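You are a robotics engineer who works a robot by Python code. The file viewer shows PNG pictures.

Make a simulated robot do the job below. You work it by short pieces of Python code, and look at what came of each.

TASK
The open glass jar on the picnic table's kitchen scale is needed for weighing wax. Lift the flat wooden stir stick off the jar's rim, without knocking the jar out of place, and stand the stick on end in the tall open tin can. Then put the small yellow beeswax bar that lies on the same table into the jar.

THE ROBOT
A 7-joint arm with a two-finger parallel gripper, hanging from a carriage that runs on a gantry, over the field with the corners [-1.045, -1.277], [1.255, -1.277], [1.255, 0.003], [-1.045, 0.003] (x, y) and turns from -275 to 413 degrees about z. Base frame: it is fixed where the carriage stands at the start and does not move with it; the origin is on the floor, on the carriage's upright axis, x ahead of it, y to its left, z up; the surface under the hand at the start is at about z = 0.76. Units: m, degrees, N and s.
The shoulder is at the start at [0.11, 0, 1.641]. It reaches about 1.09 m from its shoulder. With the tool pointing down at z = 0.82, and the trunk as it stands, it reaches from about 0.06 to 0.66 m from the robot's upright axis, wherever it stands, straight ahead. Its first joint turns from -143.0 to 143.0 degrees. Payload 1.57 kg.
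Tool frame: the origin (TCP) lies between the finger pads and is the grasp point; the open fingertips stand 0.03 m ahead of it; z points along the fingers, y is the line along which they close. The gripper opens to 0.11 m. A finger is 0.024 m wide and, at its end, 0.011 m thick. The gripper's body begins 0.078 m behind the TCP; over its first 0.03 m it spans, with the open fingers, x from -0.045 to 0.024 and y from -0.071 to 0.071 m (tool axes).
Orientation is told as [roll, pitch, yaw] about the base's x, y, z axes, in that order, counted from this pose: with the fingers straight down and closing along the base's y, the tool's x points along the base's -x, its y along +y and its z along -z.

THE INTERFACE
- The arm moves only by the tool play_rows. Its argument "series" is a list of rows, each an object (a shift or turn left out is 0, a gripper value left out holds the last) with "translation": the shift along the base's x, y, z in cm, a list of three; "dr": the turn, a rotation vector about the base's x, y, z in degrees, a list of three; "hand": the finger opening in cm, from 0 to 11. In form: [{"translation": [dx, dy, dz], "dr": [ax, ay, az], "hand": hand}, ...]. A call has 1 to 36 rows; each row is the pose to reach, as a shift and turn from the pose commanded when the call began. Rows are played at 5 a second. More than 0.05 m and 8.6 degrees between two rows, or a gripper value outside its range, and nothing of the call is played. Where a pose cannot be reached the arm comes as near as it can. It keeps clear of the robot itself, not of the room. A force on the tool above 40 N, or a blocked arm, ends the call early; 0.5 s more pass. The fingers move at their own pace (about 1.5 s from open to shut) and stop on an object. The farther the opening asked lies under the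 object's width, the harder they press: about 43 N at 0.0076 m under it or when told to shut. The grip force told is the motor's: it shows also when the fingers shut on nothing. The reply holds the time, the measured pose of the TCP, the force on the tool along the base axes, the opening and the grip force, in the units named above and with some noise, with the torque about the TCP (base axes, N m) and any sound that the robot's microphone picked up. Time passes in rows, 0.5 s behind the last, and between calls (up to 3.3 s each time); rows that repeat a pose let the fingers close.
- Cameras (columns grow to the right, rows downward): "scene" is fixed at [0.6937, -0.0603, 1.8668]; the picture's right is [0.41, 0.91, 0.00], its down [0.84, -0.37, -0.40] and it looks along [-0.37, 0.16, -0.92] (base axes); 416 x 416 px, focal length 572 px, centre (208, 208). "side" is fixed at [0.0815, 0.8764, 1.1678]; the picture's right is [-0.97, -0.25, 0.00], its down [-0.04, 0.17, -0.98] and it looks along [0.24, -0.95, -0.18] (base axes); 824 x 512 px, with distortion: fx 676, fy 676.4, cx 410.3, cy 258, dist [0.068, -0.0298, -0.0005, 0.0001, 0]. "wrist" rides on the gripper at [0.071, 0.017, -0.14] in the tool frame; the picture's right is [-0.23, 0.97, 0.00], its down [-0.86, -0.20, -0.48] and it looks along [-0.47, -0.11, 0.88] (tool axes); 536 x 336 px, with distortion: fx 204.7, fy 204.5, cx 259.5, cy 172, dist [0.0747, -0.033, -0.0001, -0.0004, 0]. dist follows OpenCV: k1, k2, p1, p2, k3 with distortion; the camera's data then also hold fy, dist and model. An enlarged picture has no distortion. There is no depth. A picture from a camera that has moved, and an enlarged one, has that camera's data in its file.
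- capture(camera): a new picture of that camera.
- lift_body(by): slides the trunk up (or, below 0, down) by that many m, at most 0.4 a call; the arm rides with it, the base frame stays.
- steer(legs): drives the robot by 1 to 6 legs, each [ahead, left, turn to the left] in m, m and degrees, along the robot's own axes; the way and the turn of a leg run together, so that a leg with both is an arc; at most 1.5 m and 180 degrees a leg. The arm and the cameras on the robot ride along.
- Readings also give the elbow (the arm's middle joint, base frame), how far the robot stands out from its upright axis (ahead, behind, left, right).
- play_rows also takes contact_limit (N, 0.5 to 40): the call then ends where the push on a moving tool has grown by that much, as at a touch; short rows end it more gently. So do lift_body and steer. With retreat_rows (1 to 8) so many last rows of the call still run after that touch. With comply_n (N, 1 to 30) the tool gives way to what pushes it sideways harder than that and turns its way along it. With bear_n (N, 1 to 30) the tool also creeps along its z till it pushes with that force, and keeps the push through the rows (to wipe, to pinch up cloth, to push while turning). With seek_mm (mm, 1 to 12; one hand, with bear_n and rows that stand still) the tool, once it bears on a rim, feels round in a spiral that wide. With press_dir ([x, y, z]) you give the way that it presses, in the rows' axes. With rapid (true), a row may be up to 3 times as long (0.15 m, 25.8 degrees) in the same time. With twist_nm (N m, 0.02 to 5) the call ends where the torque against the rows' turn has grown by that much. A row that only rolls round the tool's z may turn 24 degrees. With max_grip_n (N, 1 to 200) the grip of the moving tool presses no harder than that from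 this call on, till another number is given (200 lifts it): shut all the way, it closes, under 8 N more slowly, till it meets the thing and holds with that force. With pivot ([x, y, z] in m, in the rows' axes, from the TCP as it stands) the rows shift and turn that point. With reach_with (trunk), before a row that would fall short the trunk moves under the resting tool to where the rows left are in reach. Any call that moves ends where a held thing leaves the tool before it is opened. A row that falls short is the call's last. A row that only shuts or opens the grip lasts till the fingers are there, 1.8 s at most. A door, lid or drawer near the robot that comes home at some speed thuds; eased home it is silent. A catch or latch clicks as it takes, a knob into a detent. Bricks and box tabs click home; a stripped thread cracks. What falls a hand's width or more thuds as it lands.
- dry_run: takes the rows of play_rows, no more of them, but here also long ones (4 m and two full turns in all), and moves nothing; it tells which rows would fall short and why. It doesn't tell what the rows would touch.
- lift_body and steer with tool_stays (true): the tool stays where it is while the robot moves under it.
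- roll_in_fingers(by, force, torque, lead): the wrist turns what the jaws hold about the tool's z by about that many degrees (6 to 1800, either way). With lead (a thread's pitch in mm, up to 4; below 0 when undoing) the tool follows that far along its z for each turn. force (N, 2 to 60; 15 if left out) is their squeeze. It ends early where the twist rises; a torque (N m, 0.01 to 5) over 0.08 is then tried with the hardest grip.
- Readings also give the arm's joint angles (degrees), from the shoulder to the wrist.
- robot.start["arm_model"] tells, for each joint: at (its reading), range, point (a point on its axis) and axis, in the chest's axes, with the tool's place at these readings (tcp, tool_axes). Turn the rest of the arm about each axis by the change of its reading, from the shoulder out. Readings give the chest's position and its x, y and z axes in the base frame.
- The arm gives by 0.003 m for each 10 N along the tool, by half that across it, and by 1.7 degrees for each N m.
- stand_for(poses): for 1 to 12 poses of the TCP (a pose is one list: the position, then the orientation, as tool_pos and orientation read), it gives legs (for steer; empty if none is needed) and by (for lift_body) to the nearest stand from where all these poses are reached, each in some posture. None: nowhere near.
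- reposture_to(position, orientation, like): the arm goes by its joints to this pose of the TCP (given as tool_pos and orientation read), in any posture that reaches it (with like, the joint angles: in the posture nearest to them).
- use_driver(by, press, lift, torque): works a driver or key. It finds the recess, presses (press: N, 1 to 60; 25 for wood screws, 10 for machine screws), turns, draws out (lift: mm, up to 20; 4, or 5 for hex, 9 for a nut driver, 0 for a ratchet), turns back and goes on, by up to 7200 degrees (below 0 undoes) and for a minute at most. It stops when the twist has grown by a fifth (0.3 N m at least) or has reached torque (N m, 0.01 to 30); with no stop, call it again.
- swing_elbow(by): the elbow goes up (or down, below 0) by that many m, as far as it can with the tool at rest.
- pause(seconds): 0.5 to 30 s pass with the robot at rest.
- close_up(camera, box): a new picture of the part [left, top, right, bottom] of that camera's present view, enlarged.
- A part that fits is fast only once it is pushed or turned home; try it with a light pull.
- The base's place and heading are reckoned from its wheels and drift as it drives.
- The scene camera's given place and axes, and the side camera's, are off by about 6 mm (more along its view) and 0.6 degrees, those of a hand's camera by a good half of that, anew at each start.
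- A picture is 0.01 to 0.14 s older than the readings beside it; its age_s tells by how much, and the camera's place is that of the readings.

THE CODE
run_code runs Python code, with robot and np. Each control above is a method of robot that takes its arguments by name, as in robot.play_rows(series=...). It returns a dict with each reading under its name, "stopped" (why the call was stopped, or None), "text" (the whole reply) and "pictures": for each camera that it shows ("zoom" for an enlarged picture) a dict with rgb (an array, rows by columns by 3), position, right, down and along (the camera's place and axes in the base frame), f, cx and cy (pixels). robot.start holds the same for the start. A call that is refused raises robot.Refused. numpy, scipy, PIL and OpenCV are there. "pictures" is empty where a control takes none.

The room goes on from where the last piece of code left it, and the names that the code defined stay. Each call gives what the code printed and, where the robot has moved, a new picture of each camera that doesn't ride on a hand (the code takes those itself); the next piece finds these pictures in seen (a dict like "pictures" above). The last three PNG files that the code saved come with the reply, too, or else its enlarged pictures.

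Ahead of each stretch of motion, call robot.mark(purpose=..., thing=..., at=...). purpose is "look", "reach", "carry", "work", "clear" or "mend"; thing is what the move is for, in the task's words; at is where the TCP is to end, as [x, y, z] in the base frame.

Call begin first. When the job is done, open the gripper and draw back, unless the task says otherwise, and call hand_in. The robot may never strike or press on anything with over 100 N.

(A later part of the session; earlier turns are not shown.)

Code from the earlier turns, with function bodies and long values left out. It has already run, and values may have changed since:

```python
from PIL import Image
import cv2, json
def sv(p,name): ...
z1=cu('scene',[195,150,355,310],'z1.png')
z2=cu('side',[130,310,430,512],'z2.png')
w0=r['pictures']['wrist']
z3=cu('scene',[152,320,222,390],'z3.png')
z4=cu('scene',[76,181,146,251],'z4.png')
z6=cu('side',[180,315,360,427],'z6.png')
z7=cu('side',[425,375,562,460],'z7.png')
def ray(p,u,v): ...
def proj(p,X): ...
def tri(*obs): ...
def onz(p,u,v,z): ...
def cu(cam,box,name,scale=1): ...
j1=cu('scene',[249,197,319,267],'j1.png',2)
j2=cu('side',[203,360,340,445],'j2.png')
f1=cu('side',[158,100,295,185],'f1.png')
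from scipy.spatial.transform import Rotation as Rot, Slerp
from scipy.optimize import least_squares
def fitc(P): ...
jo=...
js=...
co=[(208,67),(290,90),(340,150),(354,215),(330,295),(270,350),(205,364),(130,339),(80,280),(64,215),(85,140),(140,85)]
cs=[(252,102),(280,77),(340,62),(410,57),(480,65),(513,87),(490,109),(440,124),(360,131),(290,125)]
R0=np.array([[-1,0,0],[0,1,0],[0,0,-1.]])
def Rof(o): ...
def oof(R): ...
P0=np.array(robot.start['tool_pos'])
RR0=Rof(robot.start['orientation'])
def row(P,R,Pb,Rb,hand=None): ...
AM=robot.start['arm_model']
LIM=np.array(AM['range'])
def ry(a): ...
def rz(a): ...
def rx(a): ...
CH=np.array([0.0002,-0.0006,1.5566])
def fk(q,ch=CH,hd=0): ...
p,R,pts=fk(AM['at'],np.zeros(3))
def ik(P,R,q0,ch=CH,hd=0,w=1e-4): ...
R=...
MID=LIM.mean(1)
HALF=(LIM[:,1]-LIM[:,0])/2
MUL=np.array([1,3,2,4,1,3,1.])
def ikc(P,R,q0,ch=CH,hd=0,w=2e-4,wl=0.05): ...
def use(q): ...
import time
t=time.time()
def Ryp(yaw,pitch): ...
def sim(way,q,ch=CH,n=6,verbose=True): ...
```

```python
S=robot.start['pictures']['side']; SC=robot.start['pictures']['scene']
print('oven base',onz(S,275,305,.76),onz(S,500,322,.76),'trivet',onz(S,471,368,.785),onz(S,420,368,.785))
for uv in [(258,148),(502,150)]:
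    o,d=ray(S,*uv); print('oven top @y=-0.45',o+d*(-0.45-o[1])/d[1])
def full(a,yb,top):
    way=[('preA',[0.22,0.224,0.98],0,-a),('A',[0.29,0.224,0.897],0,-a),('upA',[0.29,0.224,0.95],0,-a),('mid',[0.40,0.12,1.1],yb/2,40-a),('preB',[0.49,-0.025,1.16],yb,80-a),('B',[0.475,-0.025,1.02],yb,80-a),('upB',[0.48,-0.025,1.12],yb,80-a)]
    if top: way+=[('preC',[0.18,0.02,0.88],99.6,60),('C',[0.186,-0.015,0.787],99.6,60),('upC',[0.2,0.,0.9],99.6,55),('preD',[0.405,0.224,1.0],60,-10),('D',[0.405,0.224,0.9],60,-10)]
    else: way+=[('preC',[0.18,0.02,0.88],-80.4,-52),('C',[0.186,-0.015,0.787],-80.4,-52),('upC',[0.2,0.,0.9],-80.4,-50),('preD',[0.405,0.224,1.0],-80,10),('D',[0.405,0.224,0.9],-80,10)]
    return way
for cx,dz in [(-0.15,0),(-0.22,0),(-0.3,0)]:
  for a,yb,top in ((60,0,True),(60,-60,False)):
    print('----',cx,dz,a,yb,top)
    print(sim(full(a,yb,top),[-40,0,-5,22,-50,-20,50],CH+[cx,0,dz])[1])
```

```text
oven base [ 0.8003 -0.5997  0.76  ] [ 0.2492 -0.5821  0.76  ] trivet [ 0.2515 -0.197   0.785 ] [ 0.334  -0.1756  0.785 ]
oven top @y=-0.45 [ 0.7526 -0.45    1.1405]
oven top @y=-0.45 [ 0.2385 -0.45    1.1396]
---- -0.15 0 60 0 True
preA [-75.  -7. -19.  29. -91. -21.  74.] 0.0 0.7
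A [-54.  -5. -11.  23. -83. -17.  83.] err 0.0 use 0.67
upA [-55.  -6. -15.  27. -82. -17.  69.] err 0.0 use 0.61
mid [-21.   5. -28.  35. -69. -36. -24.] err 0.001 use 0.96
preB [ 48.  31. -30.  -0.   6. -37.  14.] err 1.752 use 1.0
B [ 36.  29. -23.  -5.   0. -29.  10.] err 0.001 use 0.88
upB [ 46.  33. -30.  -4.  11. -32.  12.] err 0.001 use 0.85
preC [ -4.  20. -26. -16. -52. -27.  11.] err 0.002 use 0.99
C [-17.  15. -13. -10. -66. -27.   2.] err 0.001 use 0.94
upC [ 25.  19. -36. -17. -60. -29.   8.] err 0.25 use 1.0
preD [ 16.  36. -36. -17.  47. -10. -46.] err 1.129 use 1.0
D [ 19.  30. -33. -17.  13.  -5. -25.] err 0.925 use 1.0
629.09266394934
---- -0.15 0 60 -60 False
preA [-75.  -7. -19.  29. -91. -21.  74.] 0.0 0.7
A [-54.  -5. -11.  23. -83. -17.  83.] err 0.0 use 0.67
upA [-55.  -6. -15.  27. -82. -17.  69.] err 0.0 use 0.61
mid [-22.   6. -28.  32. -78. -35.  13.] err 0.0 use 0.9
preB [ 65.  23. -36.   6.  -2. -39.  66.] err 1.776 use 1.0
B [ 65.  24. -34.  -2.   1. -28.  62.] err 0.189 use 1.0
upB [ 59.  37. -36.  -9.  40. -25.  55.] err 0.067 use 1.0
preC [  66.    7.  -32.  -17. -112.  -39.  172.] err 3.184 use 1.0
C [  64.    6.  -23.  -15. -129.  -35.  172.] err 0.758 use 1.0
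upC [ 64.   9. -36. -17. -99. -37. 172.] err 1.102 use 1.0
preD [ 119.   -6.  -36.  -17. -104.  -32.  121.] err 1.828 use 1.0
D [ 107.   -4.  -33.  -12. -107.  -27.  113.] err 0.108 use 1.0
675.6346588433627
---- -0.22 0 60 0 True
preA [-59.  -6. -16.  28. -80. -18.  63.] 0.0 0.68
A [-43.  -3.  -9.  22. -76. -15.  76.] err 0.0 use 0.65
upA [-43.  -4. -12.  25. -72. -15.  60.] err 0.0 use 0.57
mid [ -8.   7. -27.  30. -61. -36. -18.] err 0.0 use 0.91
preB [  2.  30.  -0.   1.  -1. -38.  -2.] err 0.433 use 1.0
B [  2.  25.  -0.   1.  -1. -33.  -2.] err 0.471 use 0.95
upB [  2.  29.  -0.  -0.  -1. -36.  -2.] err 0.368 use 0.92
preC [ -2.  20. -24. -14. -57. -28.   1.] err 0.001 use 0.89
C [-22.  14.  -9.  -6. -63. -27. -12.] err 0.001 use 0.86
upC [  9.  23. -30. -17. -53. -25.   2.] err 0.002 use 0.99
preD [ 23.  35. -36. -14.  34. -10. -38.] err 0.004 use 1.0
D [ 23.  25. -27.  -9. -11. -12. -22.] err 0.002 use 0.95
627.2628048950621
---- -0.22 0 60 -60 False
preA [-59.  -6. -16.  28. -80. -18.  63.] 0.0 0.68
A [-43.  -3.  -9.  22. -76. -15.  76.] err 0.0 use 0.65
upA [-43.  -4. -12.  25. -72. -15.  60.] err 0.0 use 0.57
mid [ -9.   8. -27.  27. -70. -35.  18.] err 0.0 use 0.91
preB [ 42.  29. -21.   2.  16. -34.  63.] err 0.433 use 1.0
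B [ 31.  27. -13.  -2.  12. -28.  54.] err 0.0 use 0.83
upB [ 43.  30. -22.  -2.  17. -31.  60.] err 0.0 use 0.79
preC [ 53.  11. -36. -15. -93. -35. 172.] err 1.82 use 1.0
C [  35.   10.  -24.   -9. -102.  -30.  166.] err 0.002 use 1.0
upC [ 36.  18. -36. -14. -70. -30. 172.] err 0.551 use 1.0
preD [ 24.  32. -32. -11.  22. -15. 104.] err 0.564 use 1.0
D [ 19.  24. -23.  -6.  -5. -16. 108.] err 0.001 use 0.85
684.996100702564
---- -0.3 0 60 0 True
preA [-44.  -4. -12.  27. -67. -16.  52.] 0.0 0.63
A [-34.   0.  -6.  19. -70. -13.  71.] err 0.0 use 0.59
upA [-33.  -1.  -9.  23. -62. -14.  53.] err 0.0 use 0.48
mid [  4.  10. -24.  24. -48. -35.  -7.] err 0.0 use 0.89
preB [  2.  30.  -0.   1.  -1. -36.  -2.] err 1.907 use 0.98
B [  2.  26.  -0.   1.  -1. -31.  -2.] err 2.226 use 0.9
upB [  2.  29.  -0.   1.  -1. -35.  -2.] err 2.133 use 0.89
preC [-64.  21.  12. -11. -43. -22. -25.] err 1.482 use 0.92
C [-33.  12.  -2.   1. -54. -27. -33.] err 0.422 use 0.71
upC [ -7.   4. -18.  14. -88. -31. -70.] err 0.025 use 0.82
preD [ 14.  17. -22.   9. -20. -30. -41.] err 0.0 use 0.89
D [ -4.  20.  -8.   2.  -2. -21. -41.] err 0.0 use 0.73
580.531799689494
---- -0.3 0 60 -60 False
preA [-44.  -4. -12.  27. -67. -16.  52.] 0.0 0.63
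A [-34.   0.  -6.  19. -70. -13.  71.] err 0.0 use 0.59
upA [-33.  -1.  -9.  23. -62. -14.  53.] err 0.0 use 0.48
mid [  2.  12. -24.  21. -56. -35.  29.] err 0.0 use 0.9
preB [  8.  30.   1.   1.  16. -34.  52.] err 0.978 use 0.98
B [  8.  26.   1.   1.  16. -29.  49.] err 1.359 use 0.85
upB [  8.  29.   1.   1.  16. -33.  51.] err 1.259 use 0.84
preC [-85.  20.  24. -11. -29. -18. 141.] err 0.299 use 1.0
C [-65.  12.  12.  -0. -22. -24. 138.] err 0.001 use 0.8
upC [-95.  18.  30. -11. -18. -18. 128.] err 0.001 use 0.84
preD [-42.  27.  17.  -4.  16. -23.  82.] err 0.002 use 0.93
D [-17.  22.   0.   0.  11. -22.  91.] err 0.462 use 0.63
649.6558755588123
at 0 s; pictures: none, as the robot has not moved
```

```python
def full2(a,yb,yd=100):
    return [('preA',[0.23,0.224,0.98],0,-a),('A',[0.29,0.224,0.897],0,-a),('upA',[0.29,0.224,0.97],0,-a),('mid',[0.42,0.1,1.1],yb/2,40-a),('preB',[0.55,-0.06,1.16],yb,80-a),('B',[0.56,-0.07,1.02],yb,80-a),('upB',[0.52,-0.02,1.1],yb,80-a),
     ('preC',[0.18,0.04,0.88],99.6,60),('C',[0.186,-0.015,0.787],99.6,60),('upC',[0.22,0.02,0.9],99.6,50),('preD',[0.405,0.224,1.0],yd,-10),('D',[0.405,0.224,0.9],yd,-10)]
for cx,dz in [(-0.2,-0.04),(-0.28,-0.04),(-0.28,-0.1)]:
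  for a,yb in ((45,130),(50,120)):
    print('----',cx,dz,a,yb)
    print(sim(full2(a,yb),[-40,0,-5,22,-50,-20,50],CH+[cx,0,dz])[1])
```

```text
---- -0.2 -0.04 45 130
preA [-63.  -5. -21.  34. -67. -24.  32.] 0.001 0.89
A [-39.  -4. -17.  28. -56. -19.  34.] err 0.0 use 0.85
upA [-47.  -3. -20.  32. -59. -22.  23.] err 0.0 use 0.81
mid [ 14.  10. -36.  24. -69. -39. -82.] err 0.832 use 1.0
preB [  13.   14.  -24.   21.  -69.  -34. -147.] err 1.019 use 1.0
B [  15.   12.  -19.   17.  -58.  -28. -134.] err 0.0 use 0.85
upB [   6.   11.  -23.   22.  -70.  -32. -143.] err 0.0 use 0.83
preC [ -17.   -0.  -23.   17. -102.  -34.  -64.] err 0.0 use 0.87
C [ -2.   1. -18.  11. -98. -30. -51.] err 0.0 use 0.84
upC [-15.  -1. -25.  22. -99. -31. -82.] err 0.0 use 0.79
preD [  8.  10. -28.  20. -40. -39. -95.] err 0.0 use 0.99
D [ 11.  10. -23.  16. -29. -33. -90.] err 0.0 use 0.97
509.26614520699917
---- -0.2 -0.04 50 120
preA [-65.  -6. -20.  33. -70. -22.  40.] 0.0 0.86
A [-41.  -4. -15.  27. -61. -17.  42.] err 0.0 use 0.82
upA [-48.  -4. -19.  31. -62. -20.  30.] err 0.0 use 0.78
mid [ 13.   9. -36.  25. -67. -39. -80.] err 0.694 use 1.0
preB [  18.   17.  -26.   18.  -66.  -36. -133.] err 1.054 use 1.0
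B [  19.   15.  -20.   14.  -55.  -30. -121.] err 0.0 use 0.91
upB [  10.   13.  -24.   20.  -68.  -35. -131.] err 0.0 use 0.89
preC [ -17.   -0.  -23.   17. -102.  -34.  -64.] err 0.0 use 0.87
C [ -2.   1. -18.  11. -98. -30. -51.] err 0.0 use 0.84
upC [-15.  -1. -25.  22. -99. -31. -82.] err 0.0 use 0.79
preD [  8.  10. -28.  20. -40. -39. -95.] err 0.0 use 0.99
D [ 11.  10. -23.  16. -29. -33. -90.] err 0.0 use 0.97
554.4404021259127
---- -0.28 -0.04 45 130
preA [-44.  -3. -19.  32. -57. -23.  21.] 0.0 0.8
A [-26.  -1. -15.  25. -49. -18.  27.] err 0.0 use 0.76
upA [-31.  -1. -19.  29. -52. -22.  16.] err 0.0 use 0.7
mid [ 32.  17. -33.  14. -38. -39. -60.] err 0.001 use 1.0
preB [  38.   24.  -32.    6.  -50.  -30. -115.] err 0.001 use 0.98
B [  19.   21.  -17.    6.  -47.  -24. -113.] err 0.001 use 0.77
upB [  15.   17.  -22.   14.  -59.  -31. -128.] err 0.0 use 0.79
preC [-11.   4. -20.  14. -95. -34. -64.] err 0.0 use 0.87
C [ -5.   7. -14.   7. -84. -31. -46.] err 0.0 use 0.86
upC [ -5.   3. -23.  18. -94. -31. -80.] err 0.0 use 0.8
preD [ 16.  18. -23.  10. -16. -34. -80.] err 0.0 use 0.92
D [  8.  21. -15.   2.  -3. -24. -79.] err 0.0 use 0.81
587.0002755524247
---- -0.28 -0.04 50 120
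preA [-46.  -3. -18.  31. -59. -21.  27.] 0.0 0.78
A [-28.  -1. -14.  24. -53. -16.  34.] err 0.0 use 0.74
upA [-33.  -1. -17.  28. -53. -19.  22.] err 0.0 use 0.68
mid [ 31.  15. -33.  17. -40. -39. -61.] err 0.001 use 1.0
preB [  30.   29.  -25.    2.  -33.  -30. -102.] err 0.001 use 1.0
B [   1.   26.   -4.    0.  -32.  -23. -103.] err 0.002 use 0.75
upB [ 32.  24. -29.   3. -44. -30. -98.] err 0.001 use 0.8
preC [-11.   4. -20.  14. -96. -34. -64.] err 0.001 use 0.87
C [ -5.   7. -14.   7. -84. -31. -46.] err 0.0 use 0.86
upC [ -5.   3. -23.  18. -94. -31. -80.] err 0.0 use 0.8
preD [ 16.  18. -23.  10. -16. -34. -80.] err 0.0 use 0.92
D [  8.  21. -15.   2.  -3. -24. -79.] err 0.0 use 0.81
628.6029566423988
---- -0.28 -0.1 45 130
preA [-51.  -1. -21.  35. -62. -26.  13.] 0.001 0.91
A [-30.  -1. -18.  28. -51. -21.  18.] err 0.0 use 0.87
upA [-36.   0. -21.  32. -56. -24.   9.] err 0.0 use 0.8
mid [ 42.  22. -36.  10. -22. -39. -48.] err 0.672 use 1.0
preB [  36.   24.  -31.    8.  -49.  -33. -121.] err 0.001 use 0.96
B [  21.   20.  -19.    9.  -49.  -28. -121.] err 0.0 use 0.84
upB [  14.   18.  -23.   16.  -59.  -33. -132.] err 0.0 use 0.86
preC [ -15.    3.  -23.   18. -102.  -35.  -76.] err 0.0 use 0.89
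C [ -3.   3. -19.  13. -97. -31. -63.] err 0.0 use 0.87
upC [-11.   3. -24.  21. -98. -33. -90.] err 0.0 use 0.84
preD [ 18.  18. -26.  12. -19. -37. -80.] err 0.001 use 1.0
D [ 21.  21. -24.   4. -11. -28. -76.] err 0.001 use 0.9
556.7391466583101
---- -0.28 -0.1 50 120
preA [-52.  -2. -20.  34. -62. -24.  19.] 0.001 0.9
A [-32.  -1. -17.  28. -53. -19.  24.] err 0.0 use 0.86
upA [-38.  -1. -20.  31. -56. -22.  14.] err 0.0 use 0.79
mid [ 41.  20. -36.  12. -26. -39. -48.] err 0.487 use 1.0
preB [  31.   30.  -26.    3.  -30.  -32. -105.] err 0.001 use 0.98
B [  18.   26.  -16.    2.  -36.  -27. -103.] err 0.0 use 0.82
upB [  26.   23.  -27.    9.  -50.  -34. -111.] err 0.001 use 0.88
preC [ -15.    3.  -23.   18. -103.  -35.  -75.] err 0.0 use 0.89
C [ -3.   3. -19.  13. -97. -31. -63.] err 0.0 use 0.87
upC [-11.   3. -24.  21. -98. -33. -90.] err 0.0 use 0.84
preD [ 18.  18. -26.  12. -19. -37. -80.] err 0.001 use 1.0
D [ 21.  21. -24.   4. -11. -28. -76.] err 0.001 use 0.9
568.979152858268
at 0 s; pictures: none, as the robot has not moved
```

```python
for cx in (-0.24,-0.28,-0.32):
  for a,yb in ((45,130),(45,145)):
    way=full2(a,yb); way=[('m0',[0.38,-0.03,1.07],0,-a*0.6)]+way
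    rows=[row(np.array(w[1])-[cx,0,0],Ryp(*w[2:]),P0,RR0) for w in way]
    r=robot.dry_run(series=rows); print(cx,a,yb,r['text'])
print({k:v for k,v in r.items() if k!='pictures'})
```

```text
-0.24 45 130 every row is in reach
-0.24 45 145 every row is in reach
-0.28 45 130 would fall short: row 10 (row 10: the arm can't take that pose from this posture; short by 0.013 m and 0.0 degrees; another posture of the arm reaches the last pose; with reach_with the robot looks for a place from which the rows are in reach)
-0.28 45 145 would fall short: row 10 (row 10: the arm can't take that pose from this posture; short by 0.011 m and 0.0 degrees; another posture of the arm reaches the last pose; with reach_with the robot looks for a place from which the rows are in reach)
-0.32 45 130 would fall short: row 7, 10, 13 (row 7: the arm can't take that pose from this posture; short by 0.046 m and 0.0 degrees; the last pose is in reach with the trunk moved by -0.1 m; with reach_with the robot looks for a place from which the rows are in reach)
-0.32 45 145 would fall short: row 10, 13 (row 10: the arm can't take that pose from this posture; short by 0.043 m and 0.0 degrees; the last pose is in reach with the trunk moved by -0.1 m; with reach_with the robot looks for a place from which the rows are in reach)
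{'stopped': None, 'text': "would fall short: row 10, 13 (row 10: the arm can't take that pose from this posture; short by 0.043 m and 0.0 degrees; the last pose is in reach with the trunk moved by -0.1 m; with reach_with the robot looks for a place from which the rows are in reach)", 'would fall short': "row 10, 13 (row 10: the arm can't take that pose from this posture; short by 0.043 m and 0.0 degrees; the last pose is in reach with the trunk moved by -0.1 m; with reach_with the robot looks for a place from which the rows are in reach)"}
at 0 s; pictures: scene, side
```

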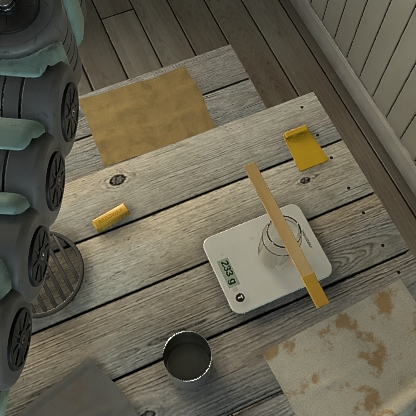

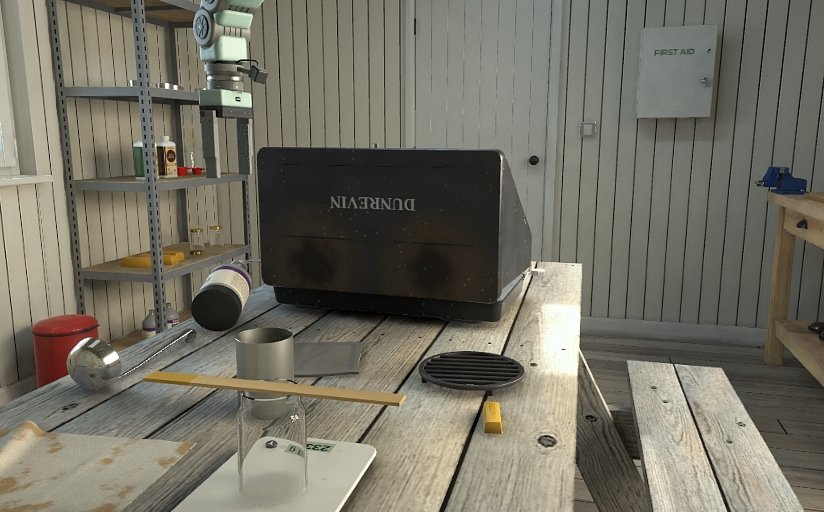

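```python
oc=tri((w0,162,148),(S,264,284)); print('oven corner',oc)
assert oc[0][1]<-0.45
robot.mark(purpose='reach',thing='flat wooden stir stick',at=[0.494,-0.288,1.12])
r=robot.steer(legs=[[-0.24,0,0]]); print(r['text']); last=r
w1=robot.capture(camera='wrist')['pictures']['wrist']
def svs(p,name,s=2,box=None):
    im=Image.fromarray(p['rgb'])
    if box: im=im.crop(box)
    im.resize((im.width*s,im.height*s),Image.BICUBIC).save(name)
svs(w1,'w1.png')
```

```text
oven corner (array([ 0.7829, -0.5179,  0.8311]), [0.0028, 0.0028])
clock: 2.0
tool_pos: [0.4832, -0.2865, 1.1192]
orientation: [0.0, 0.0, 0.4]
contact_force: [-0.2, 0.0, -0.4]
ft_torque: [-0.01, 0.0, 0.01]
opening: 0.1098
grip_force: 0.0
joint angles: [16.2, 28.0, 5.9, 2.0, 1.2, -30.7, -27.9]
elbow: [0.2951, -0.1868, 1.4372]
trunk travel left (down, up): [-0.494, 0.101]
robot x, y, heading: [-0.2551, 0.001, 0.1]
stands out: [0.799, 0.14, 0.1, 0.359]
chest position: [-0.2496, 0.0003, 1.5566]
chest axes: [[1.0, 0.005, 0.0], [-0.005, 1.0, 0.0], [0.0, 0.0, 1.0]]
at 2 s; pictures: scene, side, w1.png
```

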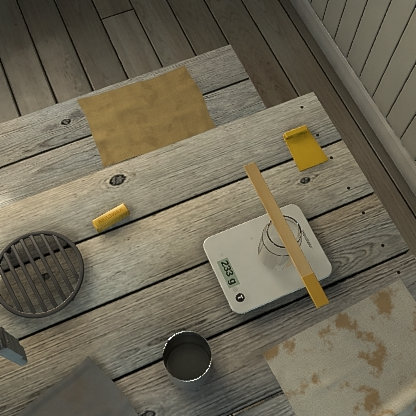

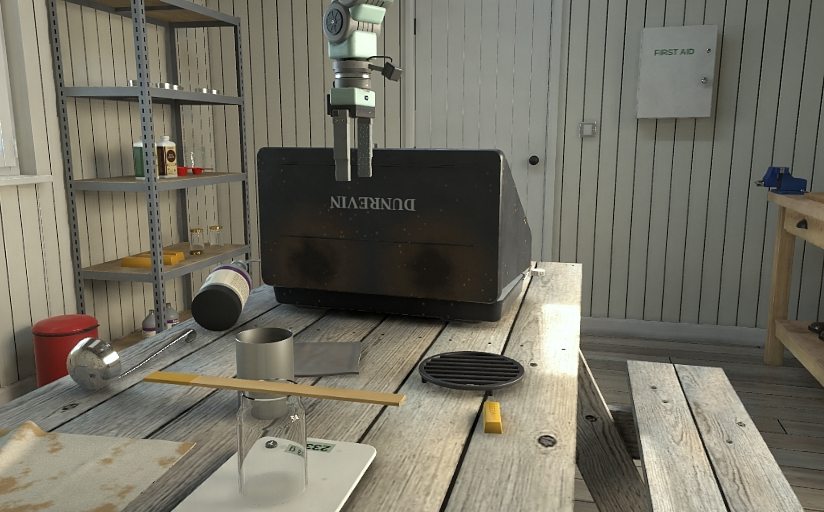

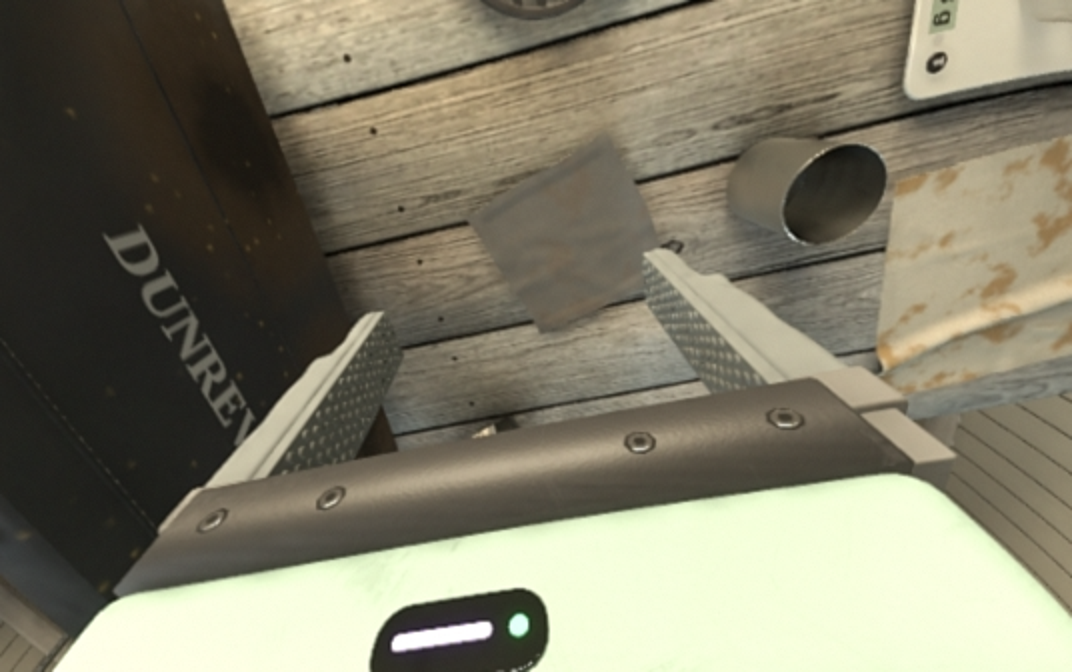

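```python
from scipy.interpolate import CubicSpline, PchipInterpolator
f2=cu('side',[285,105,422,190],'f2.png'); rd2=last
cur={'P':np.array(last['tool_pos']),'R':Rof([0,0,0.3]),'yp':(0.3,0.),'h':11.0}
def bez(C,t):
    C=[np.array(c,float) for c in C]
    while len(C)>1: C=[a*(1-t)+b*t for a,b in zip(C[:-1],C[1:])]
    return C[0]
def timed(fun,v=0.04,w=6.5,nmin=3,ramp=0.3):
    # fun(t)->(P,R,hand); resample with a smooth speed profile
    ts=np.linspace(0,1,301); Q=[fun(t) for t in ts]
    d=[max(np.linalg.norm(b[0]-a[0])/v,np.degrees(Rot.from_matrix(b[1]@a[1].T).magnitude())/w,1e-6) for a,b in zip(Q[:-1],Q[1:])]
    s=np.r_[0,np.cumsum(d)]; n=max(nmin,int(np.ceil(s[-1]/(1-ramp))))
    u=np.linspace(0,1,1001); vel=np.clip(np.minimum(u,1-u)/ramp,0,1); c=np.cumsum(vel); c=(c-c[0])/(c[-1]-c[0])
    return [fun(np.interp(np.interp(k/n,u,c)*s[-1],s,ts)) for k in range(1,n+1)]
def torows(Q): return [row(P,R,cur['P'],cur['R'],h) for P,R,h in Q]
def play(Q,**kw):
    global last
    r=robot.play_rows(series=torows(Q),**kw); last=r
    if r['stopped'] is None: cur['P']=np.array(Q[-1][0]); cur['R']=Q[-1][1]
    else: cur['P']=np.array(r['tool_pos']); cur['R']=Rof(r['orientation'])
    if Q[-1][2] is not None: cur['h']=Q[-1][2]
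    print(r['text']); print('cmd',cur['P'].round(4),oof(cur['R']).round(1)); return r
def fA(t):
    s=bez([[*cur['P'],0.3,0],[0.36,-0.03,1.10,0,-22],[0.225,0.20,1.04,0,-45],[0.24,0.2245,0.96,-0.35,-45]],t)
    return s[:3],Ryp(s[3],s[4]),11-5*min(1,t*1.5)
Q=timed(fA); print(len(Q)); d=robot.dry_run(series=torows(Q))['text']; print(d)
if d.startswith('every'):
    robot.mark(purpose='reach',thing='flat wooden stir stick',at=[0.24,0.2245,0.96])
    play(Q); rd3=last
    w2=robot.capture(camera='wrist')['pictures']['wrist']; svs(w2,'w2.png')
```

```text
22
would fall short: row 14, 15, 16, 17 (row 14: joint 3, 4 at its end (1 is at the shoulder); short by 0.02 m and 2.0 degrees; another posture of the arm reaches the last pose; with reach_with the robot looks for a place from which the rows are in reach)
at 2 s; pictures: scene, side, f2.png
```

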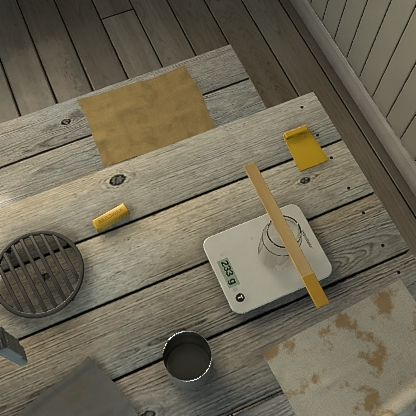

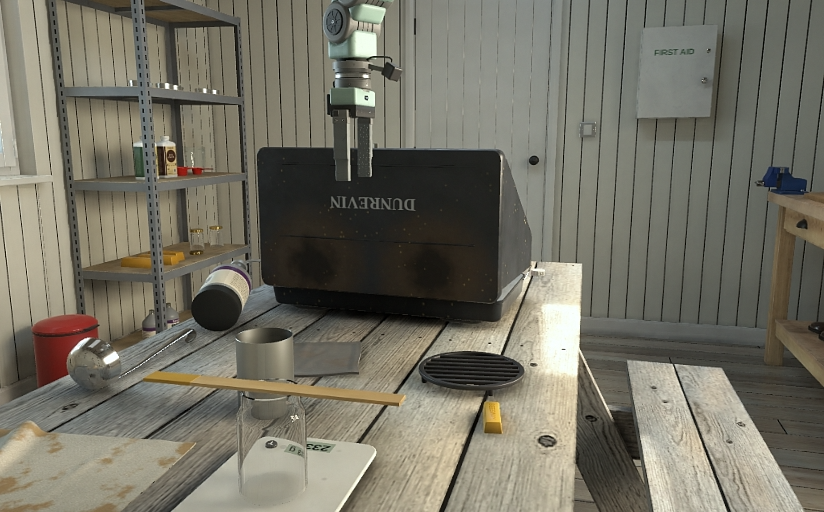

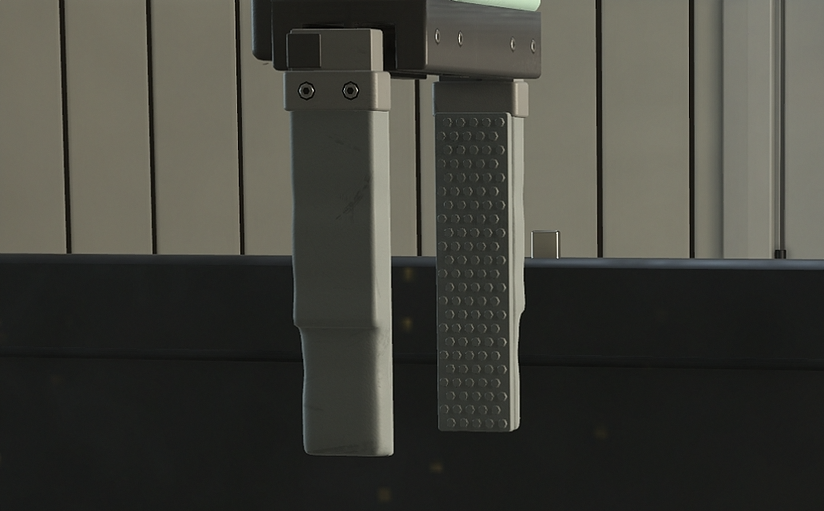

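```python
def fA(t):
    s=bez([[*cur['P'],0.3,0],[0.40,-0.10,1.04,0,-15],[0.28,0.17,0.975,0,-38],[0.25,0.2245,0.958,-0.35,-45]],t)
    return s[:3],Ryp(s[3],s[4]),11-5*min(1,t*1.5)
Q=timed(fA); print(len(Q)); d=robot.dry_run(series=torows(Q))['text']; print(d)
if d.startswith('every'):
    robot.mark(purpose='reach',thing='flat wooden stir stick',at=[0.25,0.2245,0.958])
    play(Q); rd3=last
    w2=robot.capture(camera='wrist')['pictures']['wrist']; svs(w2,'w2.png')
    f3=cu('side',[325,290,505,420],'f3.png')
    g3=cu('wrist',[190,110,350,260],'g3.png',2)
```

```text
21
every row is in reach
clock: 7.1
tool_pos: [0.2495, 0.2242, 0.9603]
orientation: [-0.2, -45.0, -0.2]
contact_force: [-0.5, 0.2, 0.5]
ft_torque: [-0.02, -0.01, 0.0]
opening: 0.06
grip_force: 0.0
joint angles: [-64.7, -4.7, 20.4, 30.2, -5.1, -31.2, 79.7]
elbow: [0.0033, 0.0176, 1.1533]
joints allow a turn about the tool's z of: [160.0, -270.0]
trunk travel left (down, up): [-0.494, 0.101]
robot x, y, heading: [-0.2517, -0.0024, 0.2]
stands out: [0.532, 0.14, 0.285, 0.156]
chest position: [-0.2514, -0.0006, 1.5547]
chest axes: [[1.0, 0.0049, 0.0], [-0.0049, 1.0, 0.0], [0.0, 0.0, 1.0]]
cmd [0.25   0.2245 0.958 ] [  0.  -45.   -0.3]
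at 7 s; pictures: scene, side, w2.png, f3.png, g3.png
```

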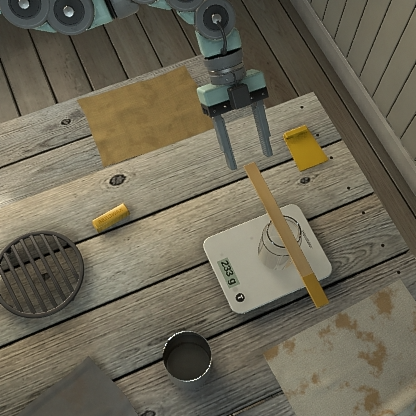

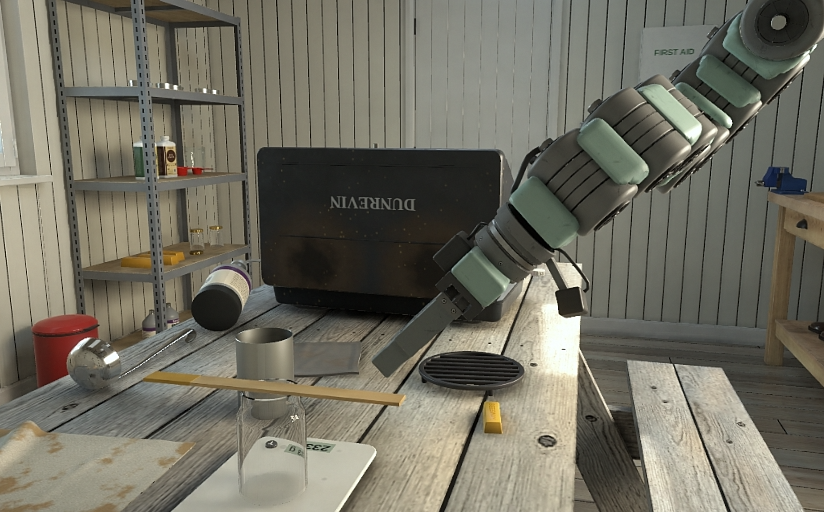

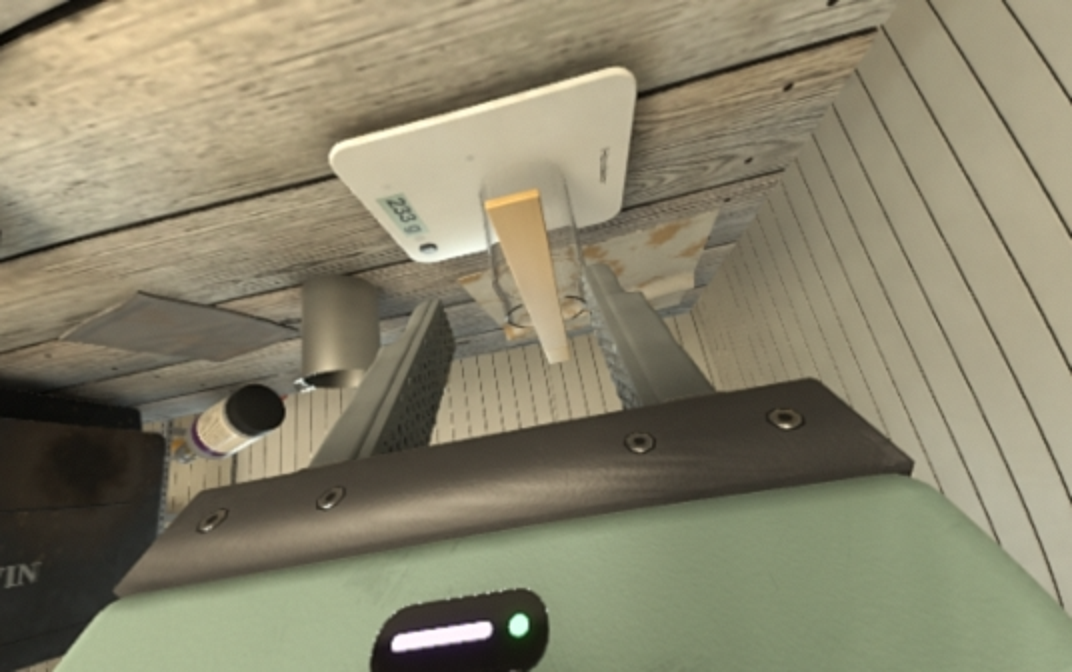

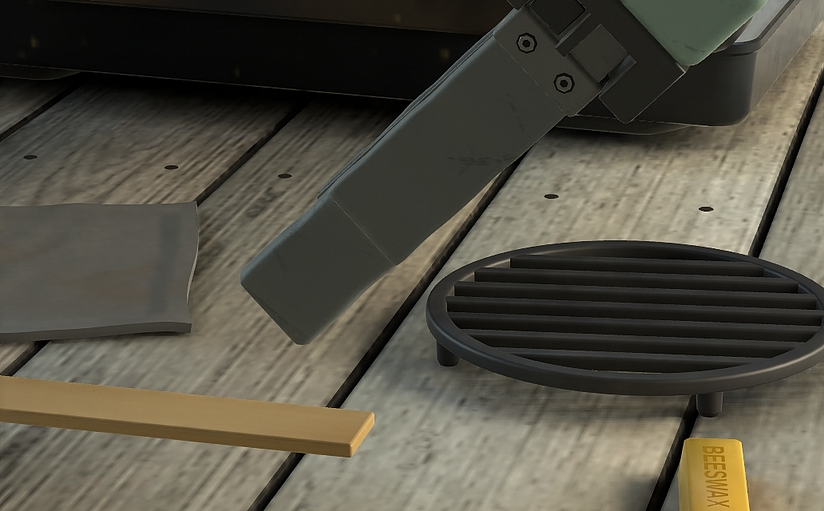

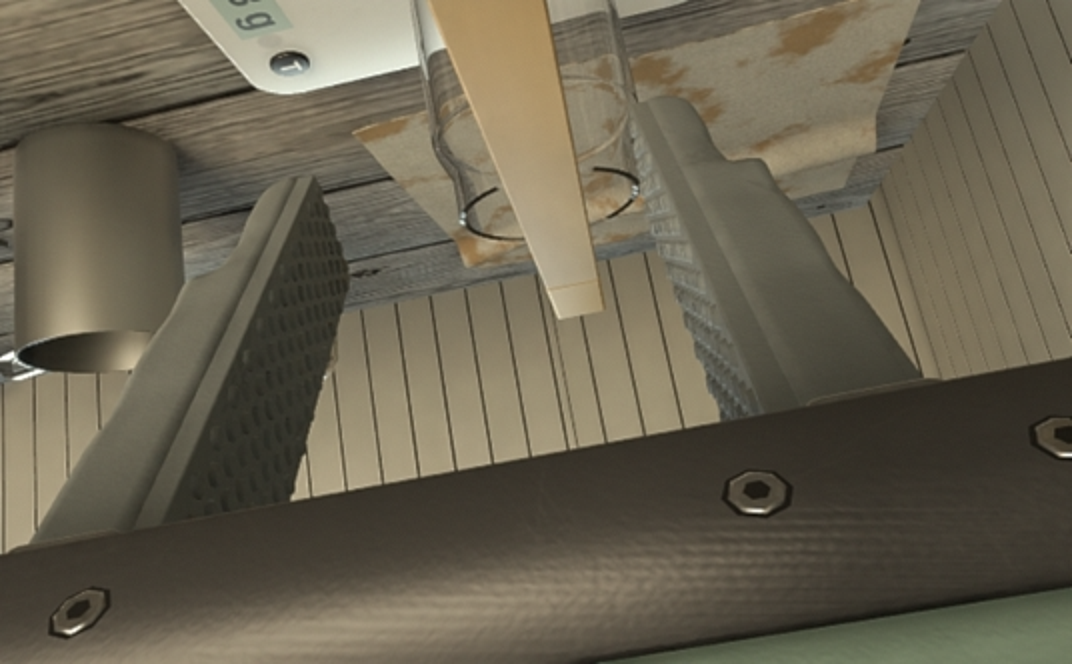

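```python
def avgpose(n=12):
    Ps=[];Rs=[];W=[]
    for i in range(n):
        r=robot.capture(camera='wrist'); W.append(r['pictures']['wrist'])
        if 'tool_pos' in r: Ps.append(r['tool_pos']); Rs.append(Rof(r['orientation']))
    return r,Ps,Rs,W
r,Ps,Rs,W=avgpose(6); print(r['text']); print(np.array(Ps)); print(np.array([w['position'] for w in W])); print(np.array([w['along'] for w in W]))
g4=cu('wrist',[180,85,340,190],'g4.png',2)
s4=cu('scene',[213,120,283,190],'s4.png',2)
print({a:b for a,b in g4.items() if a!='rgb'})
```

```text
taken
[]
[[0.1011 0.2431 1.0088]
 [0.1011 0.2431 1.0088]
 [0.1011 0.2431 1.0088]
 [0.1011 0.2431 1.0088]
 [0.1011 0.2431 1.0088]
 [0.1011 0.2431 1.0088]]
[[ 0.9495 -0.1159 -0.2917]
 [ 0.9495 -0.1159 -0.2917]
 [ 0.9495 -0.1159 -0.2917]
 [ 0.9495 -0.1159 -0.2917]
 [ 0.9495 -0.1159 -0.2917]
 [ 0.9495 -0.1159 -0.2917]]
{'position': array([0.1011, 0.2431, 1.0088]), 'right': array([0.1673, 0.9733, 0.1577]), 'down': array([ 0.2657, -0.1984,  0.9434]), 'along': array([ 0.9495, -0.1159, -0.2917]), 'f': 653.2, 'cx': 266.2, 'cy': 274.3, 'age_s': 0.127}
at 7 s; pictures: g4.png, s4.png
```

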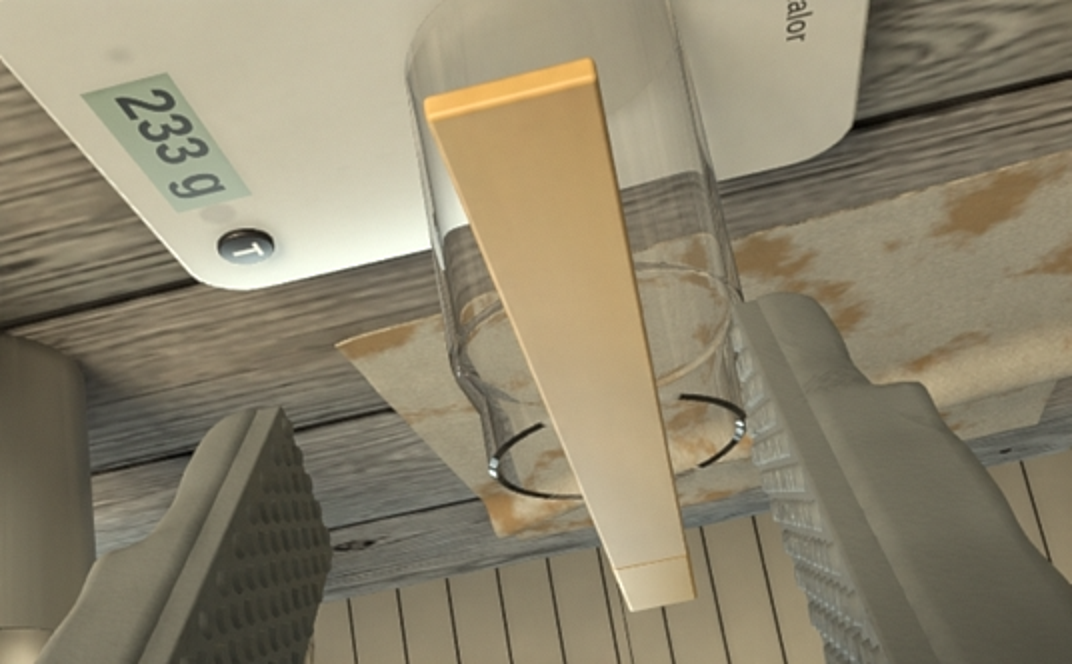

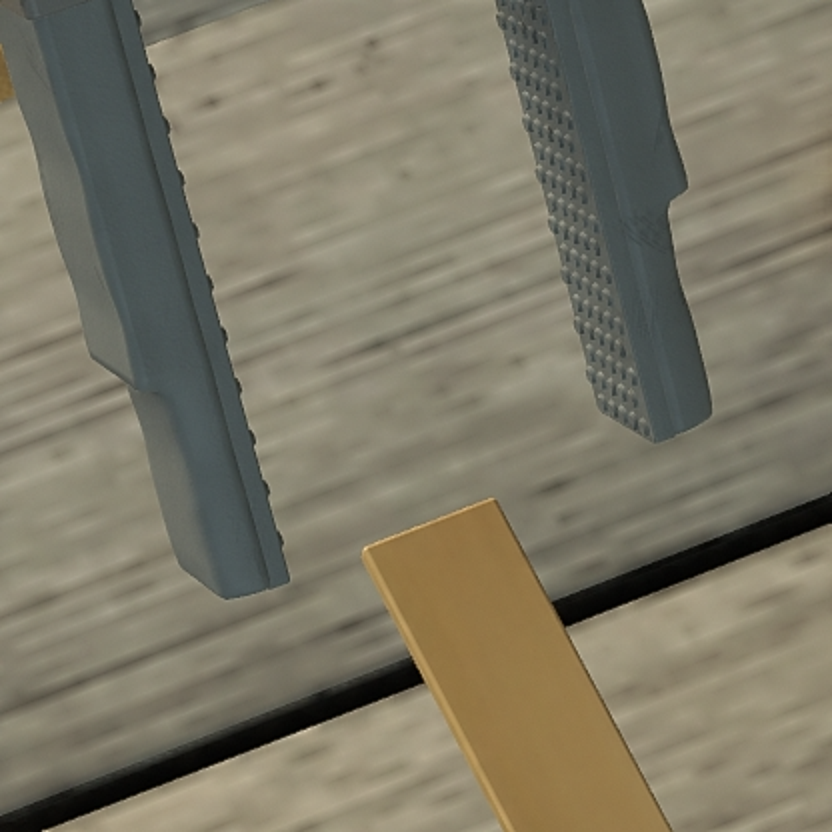

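```python
ST={}  # station -> (P,R,opening,sigma_p,sigma_r)
def addst(k,r,sp=0.0008,sr=0.2): ST[k]=(np.array(r['tool_pos']),Rof(r['orientation']),r['opening'],sp,sr)
addst(1,robot.start,0.004,0.4); addst(2,rd2); addst(3,rd3)
OBS=[]
def ob(cam,p,st,s,d):
    for name,uv in d.items():
        for u,v in (uv if isinstance(uv,list) else [uv]):
            o,dd=ray(p,u/s,v/s); M=np.array([p['right'],p['down'],p['along']])
            OBS.append((cam,st,name,o,M,M@dd,max(1.0/p['f'],0.00025)*(0.6 if cam=='wrist' else 1)))
# tool points: ('pad',sx,sy), ('scr',sx,sy)
ob('wrist',g4,3,2,{('pad',1,-1):(281,406),('pad',1,1):(737,304),'A':(430,121),'B':(597,80),'C':(632,612),'D':(695,598),'T':(246,248),'ojar':[(489,468),(510,437),(542,422),(530,495),(575,499),(682,393),(725,399),(746,422),(730,450),(701,467)]})
ob('wrist',g3,3,2,{'ocan':[(17,355),(50,336),(100,330),(145,332),(60,371),(120,371)]})
ob('wrist',w1,2,2,{'T':(936,62),'ocan':[(781,212),(800,172),(850,142),(887,172),(865,220),(815,245)]})
ob('scene',s4,3,2,{('pad',-1,-1):(290,582),('pad',-1,1):(655,443),('pad',1,1):(598,408),'A':(367,549),'B':(496,498)})
ob('scene',z1,1,1,{'C':(319,410),'D':(349,397),'T':(118,384)})
ob('scene',j1,1,2,{'ojar':jo}); ob('scene',z3,1,1,{'ocan':co}); ob('side',j2,1,1,{'ojar':js}); ob('side',z6,1,1,{'ocan':cs})
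ob('side',z2,1,1,{'C':(100,155),'D':(66,172),'T':(388,339)})
ob('side',f3,3,1,{'A':(375,412),'B':(351,444),('scr',-1,1):(526,43),('scr',1,1):(564,83)})
ob('side',f2,2,1,{('scr',-1,1):(306,90),('scr',1,1):(350,90),('pad',-1,-1):(438,431),('pad',1,-1):(510,432)})
ob('side',f1,1,1,{('scr',-1,1):(271,123),('scr',1,1):(311,123),('pad',-1,-1):(484,445),('pad',1,-1):(548,446)})
ob('scene',z4,1,1,{'b1':(281,133),'b2':(307,172),'b3':(98,238),'b4':(126,282),'b5':(324,196)})
ob('side',z7,1,1,{'b1':(457,284),'b2':(367,284),'b3':(443,164),'b4':(358,162),'b5':(355,349)})
WP={'A':[0.254,0.213,0.897],'B':[0.255,0.237,0.897],'C':[0.554,0.211,0.896],'D':[0.555,0.235,0.896],'T':[0.458,0.118,0.776],'ojar':[0.405,0.224,0.891,0.032],'ocan':[0.535,-0.025,0.871,0.042],
 'b1':[0.177,-0.02,0.775],'b2':[0.196,-0.017,0.775],'b3':[0.189,-0.093,0.775],'b4':[0.209,-0.089,0.775],'b5':[0.199,-0.015,0.759]}
LEVEL=[('A','B'),('A','C'),('A','D'),('b1','b2'),('b1','b3'),('b1','b4')]
def rv(v): return cv2.Rodrigues(np.array(v,float))[0]
def ba():
    global SOL
    idx={};x0=[];sg=[]
    def add(k,v,s): idx[k]=slice(len(x0),len(x0)+len(v)); x0.extend(v); sg.extend(s)
    d=np.radians
    for c in('scene','side'): add(c,[0]*6,[.006,.006,.009]+[d(.6)]*3)
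    add('wrist',[0]*6,[.003]*3+[d(.35)]*3)
    for k,s in ST.items(): add(('st',k),[0]*6,[s[3]]*3+[d(s[4])]*3)
    add('pad',[0.0117,0.0003,0.03],[.0005]*3); add('scr',[0.006,0.016,-0.072],[.001,.002,.004])
    for k,v in WP.items(): add(k,v,[1]*len(v))
    x0=np.array(x0,float);sg=np.array(sg)
    def res(x):
        g={k:x[s] for k,s in idx.items()}; out=[]
        CR={c:rv(g[c][3:]) for c in('scene','side','wrist')}; SR={k:rv(g[('st',k)][3:]) for k in ST}
        for cam,st,name,o,M,dc,sig in OBS:
            oo=o+M.T@g[cam][:3]; Rc=M.T@CR[cam]; P,R,op=ST[st][:3]; dP=g[('st',st)][:3]
            if cam=='wrist': oo=P+dP+SR[st]@(oo-P); Rc=SR[st]@Rc
            if isinstance(name,tuple):
                a=g[name[0]]; X=P+dP+SR[st]@R@np.array([name[1]*a[0],name[2]*(op/2+a[1]),a[2]])
            elif name[0]=='o':
                c=g[name]; dw=Rc@dc; t=(c[2]-oo[2])/dw[2]; Y=oo+dw*t-c[:3]; rr=np.linalg.norm(Y); n=Y/rr
                m=np.cross(dw,[-n[1],n[0],0]); m/=np.linalg.norm(m)
                out+=[(rr-c[3])*abs(m@n)/t/sig/1.5,0]; continue
            else: X=g[name]
            c=Rc.T@(X-oo); out+=list((c[:2]/c[2]-dc[:2]/dc[2])/sig)
        out+=[(g[a][2]-g[b][2])/0.0004 for a,b in LEVEL]
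        return np.r_[out,(x-x0)/sg]
    s=least_squares(res,x0,loss='soft_l1',f_scale=2,x_scale=0.001,max_nfev=40); SOL={k:s.x[i] for k,i in idx.items()}
    e=np.linalg.norm(s.fun[:2*len(OBS)].reshape(-1,2),axis=1)
    print('rms',np.sqrt((e**2).mean()).round(2),[(OBS[i][:3],e[i].round(1)) for i in np.argsort(-e)[:5]])
    for k,v in SOL.items(): print(k,v.round(4))
ba()
def cor(p,cam,st=None):
    q=dict(p); M=np.array([p['right'],p['down'],p['along']]); oo=p['position']+M.T@SOL[cam][:3]; Rc=M.T@rv(SOL[cam][3:])
    if st is not None:
        P=ST[st][0]; SR=rv(SOL[('st',st)][3:]); oo=P+SOL[('st',st)][:3]+SR@(oo-P); Rc=SR@Rc
    q['position']=oo; q['right'],q['down'],q['along']=Rc.T; return q
```

```text
rms 1.05 [(('side', 1, 'T'), np.float64(6.5)), (('scene', 1, 'b2'), np.float64(4.3)), (('wrist', 3, 'T'), np.float64(2.3)), (('side', 1, 'b2'), np.float64(2.2)), (('side', 1, 'ojar'), np.float64(1.7))]
scene [ 0.0012 -0.0011  0.0051 -0.0012  0.0081 -0.0106]
side [-0.0014 -0.001  -0.0012 -0.002   0.0013 -0.0009]
wrist [-0.0007 -0.0011  0.0044  0.0009  0.0033  0.0017]
('st', 1) [-0.0022 -0.0025 -0.0007 -0.0006 -0.0023  0.0031]
('st', 2) [-0.     -0.      0.0002  0.0018  0.0005  0.0012]
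('st', 3) [ 0.0001  0.0001 -0.0001  0.0013  0.002  -0.0003]
pad [0.0117 0.001  0.0299]
scr [ 0.0065  0.0186 -0.0717]
A [0.2554 0.2204 0.8975]
B [0.2555 0.2436 0.8976]
C [0.5534 0.22   0.8976]
D [0.5544 0.2427 0.8973]
T [0.4596 0.126  0.7782]
ojar [0.4049 0.2315 0.8936 0.0319]
ocan [ 0.5351 -0.0152  0.8725  0.0415]
b1 [ 0.1793 -0.0121  0.7751]
b2 [ 0.1989 -0.0085  0.775 ]
b3 [ 0.1914 -0.0836  0.7749]
b4 [ 0.2116 -0.08    0.775 ]
b5 [ 0.2015 -0.0057  0.7597]
at 7 s; pictures: none, as the robot has not moved
```

```python
Pa=cur['P'].copy()
def f(t):
    s=bez([[*Pa,-0.35],[0.265,0.232,0.932,-0.2],[0.2915,0.2322,0.895,-0.2]],t)
    return s[:3],Ryp(s[3],-45),6-2*t
Q=timed(f,v=0.022); print(len(Q))
robot.mark(purpose='reach',thing='flat wooden stir stick',at=[0.291,0.232,0.897])
rd4=play(Q); addst(4,rd4)
g5=cu('wrist',[180,110,340,215],'g5.png',2)
f5=cu('side',[290,330,470,442],'f5.png')
s5=cu('scene',[223,145,293,215],'s5.png',2)
```

```text
5
clock: 9.5
tool_pos: [0.293, 0.2331, 0.8959]
orientation: [-0.3, -45.1, 0.3]
contact_force: [1.5, -0.3, 1.0]
ft_torque: [0.0, 0.0, 0.03]
opening: 0.039
grip_force: 0.1
joint angles: [-69.8, -2.6, 18.0, 23.9, -8.8, -25.4, 80.3]
elbow: [0.0163, 0.039, 1.1296]
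joints allow a turn about the tool's z of: [180.0, -280.0]
trunk travel left (down, up): [-0.494, 0.101]
robot x, y, heading: [-0.2517, -0.0024, 0.2]
stands out: [0.575, 0.14, 0.29, 0.124]
chest position: [-0.2514, -0.0005, 1.5547]
chest axes: [[1.0, 0.005, 0.0], [-0.005, 1.0, 0.0], [0.0, 0.0, 1.0]]
cmd [0.2915 0.2322 0.895 ] [ -0.  -45.   -0.2]
at 9 s; pictures: scene, side, g5.png, f5.png, s5.png
```

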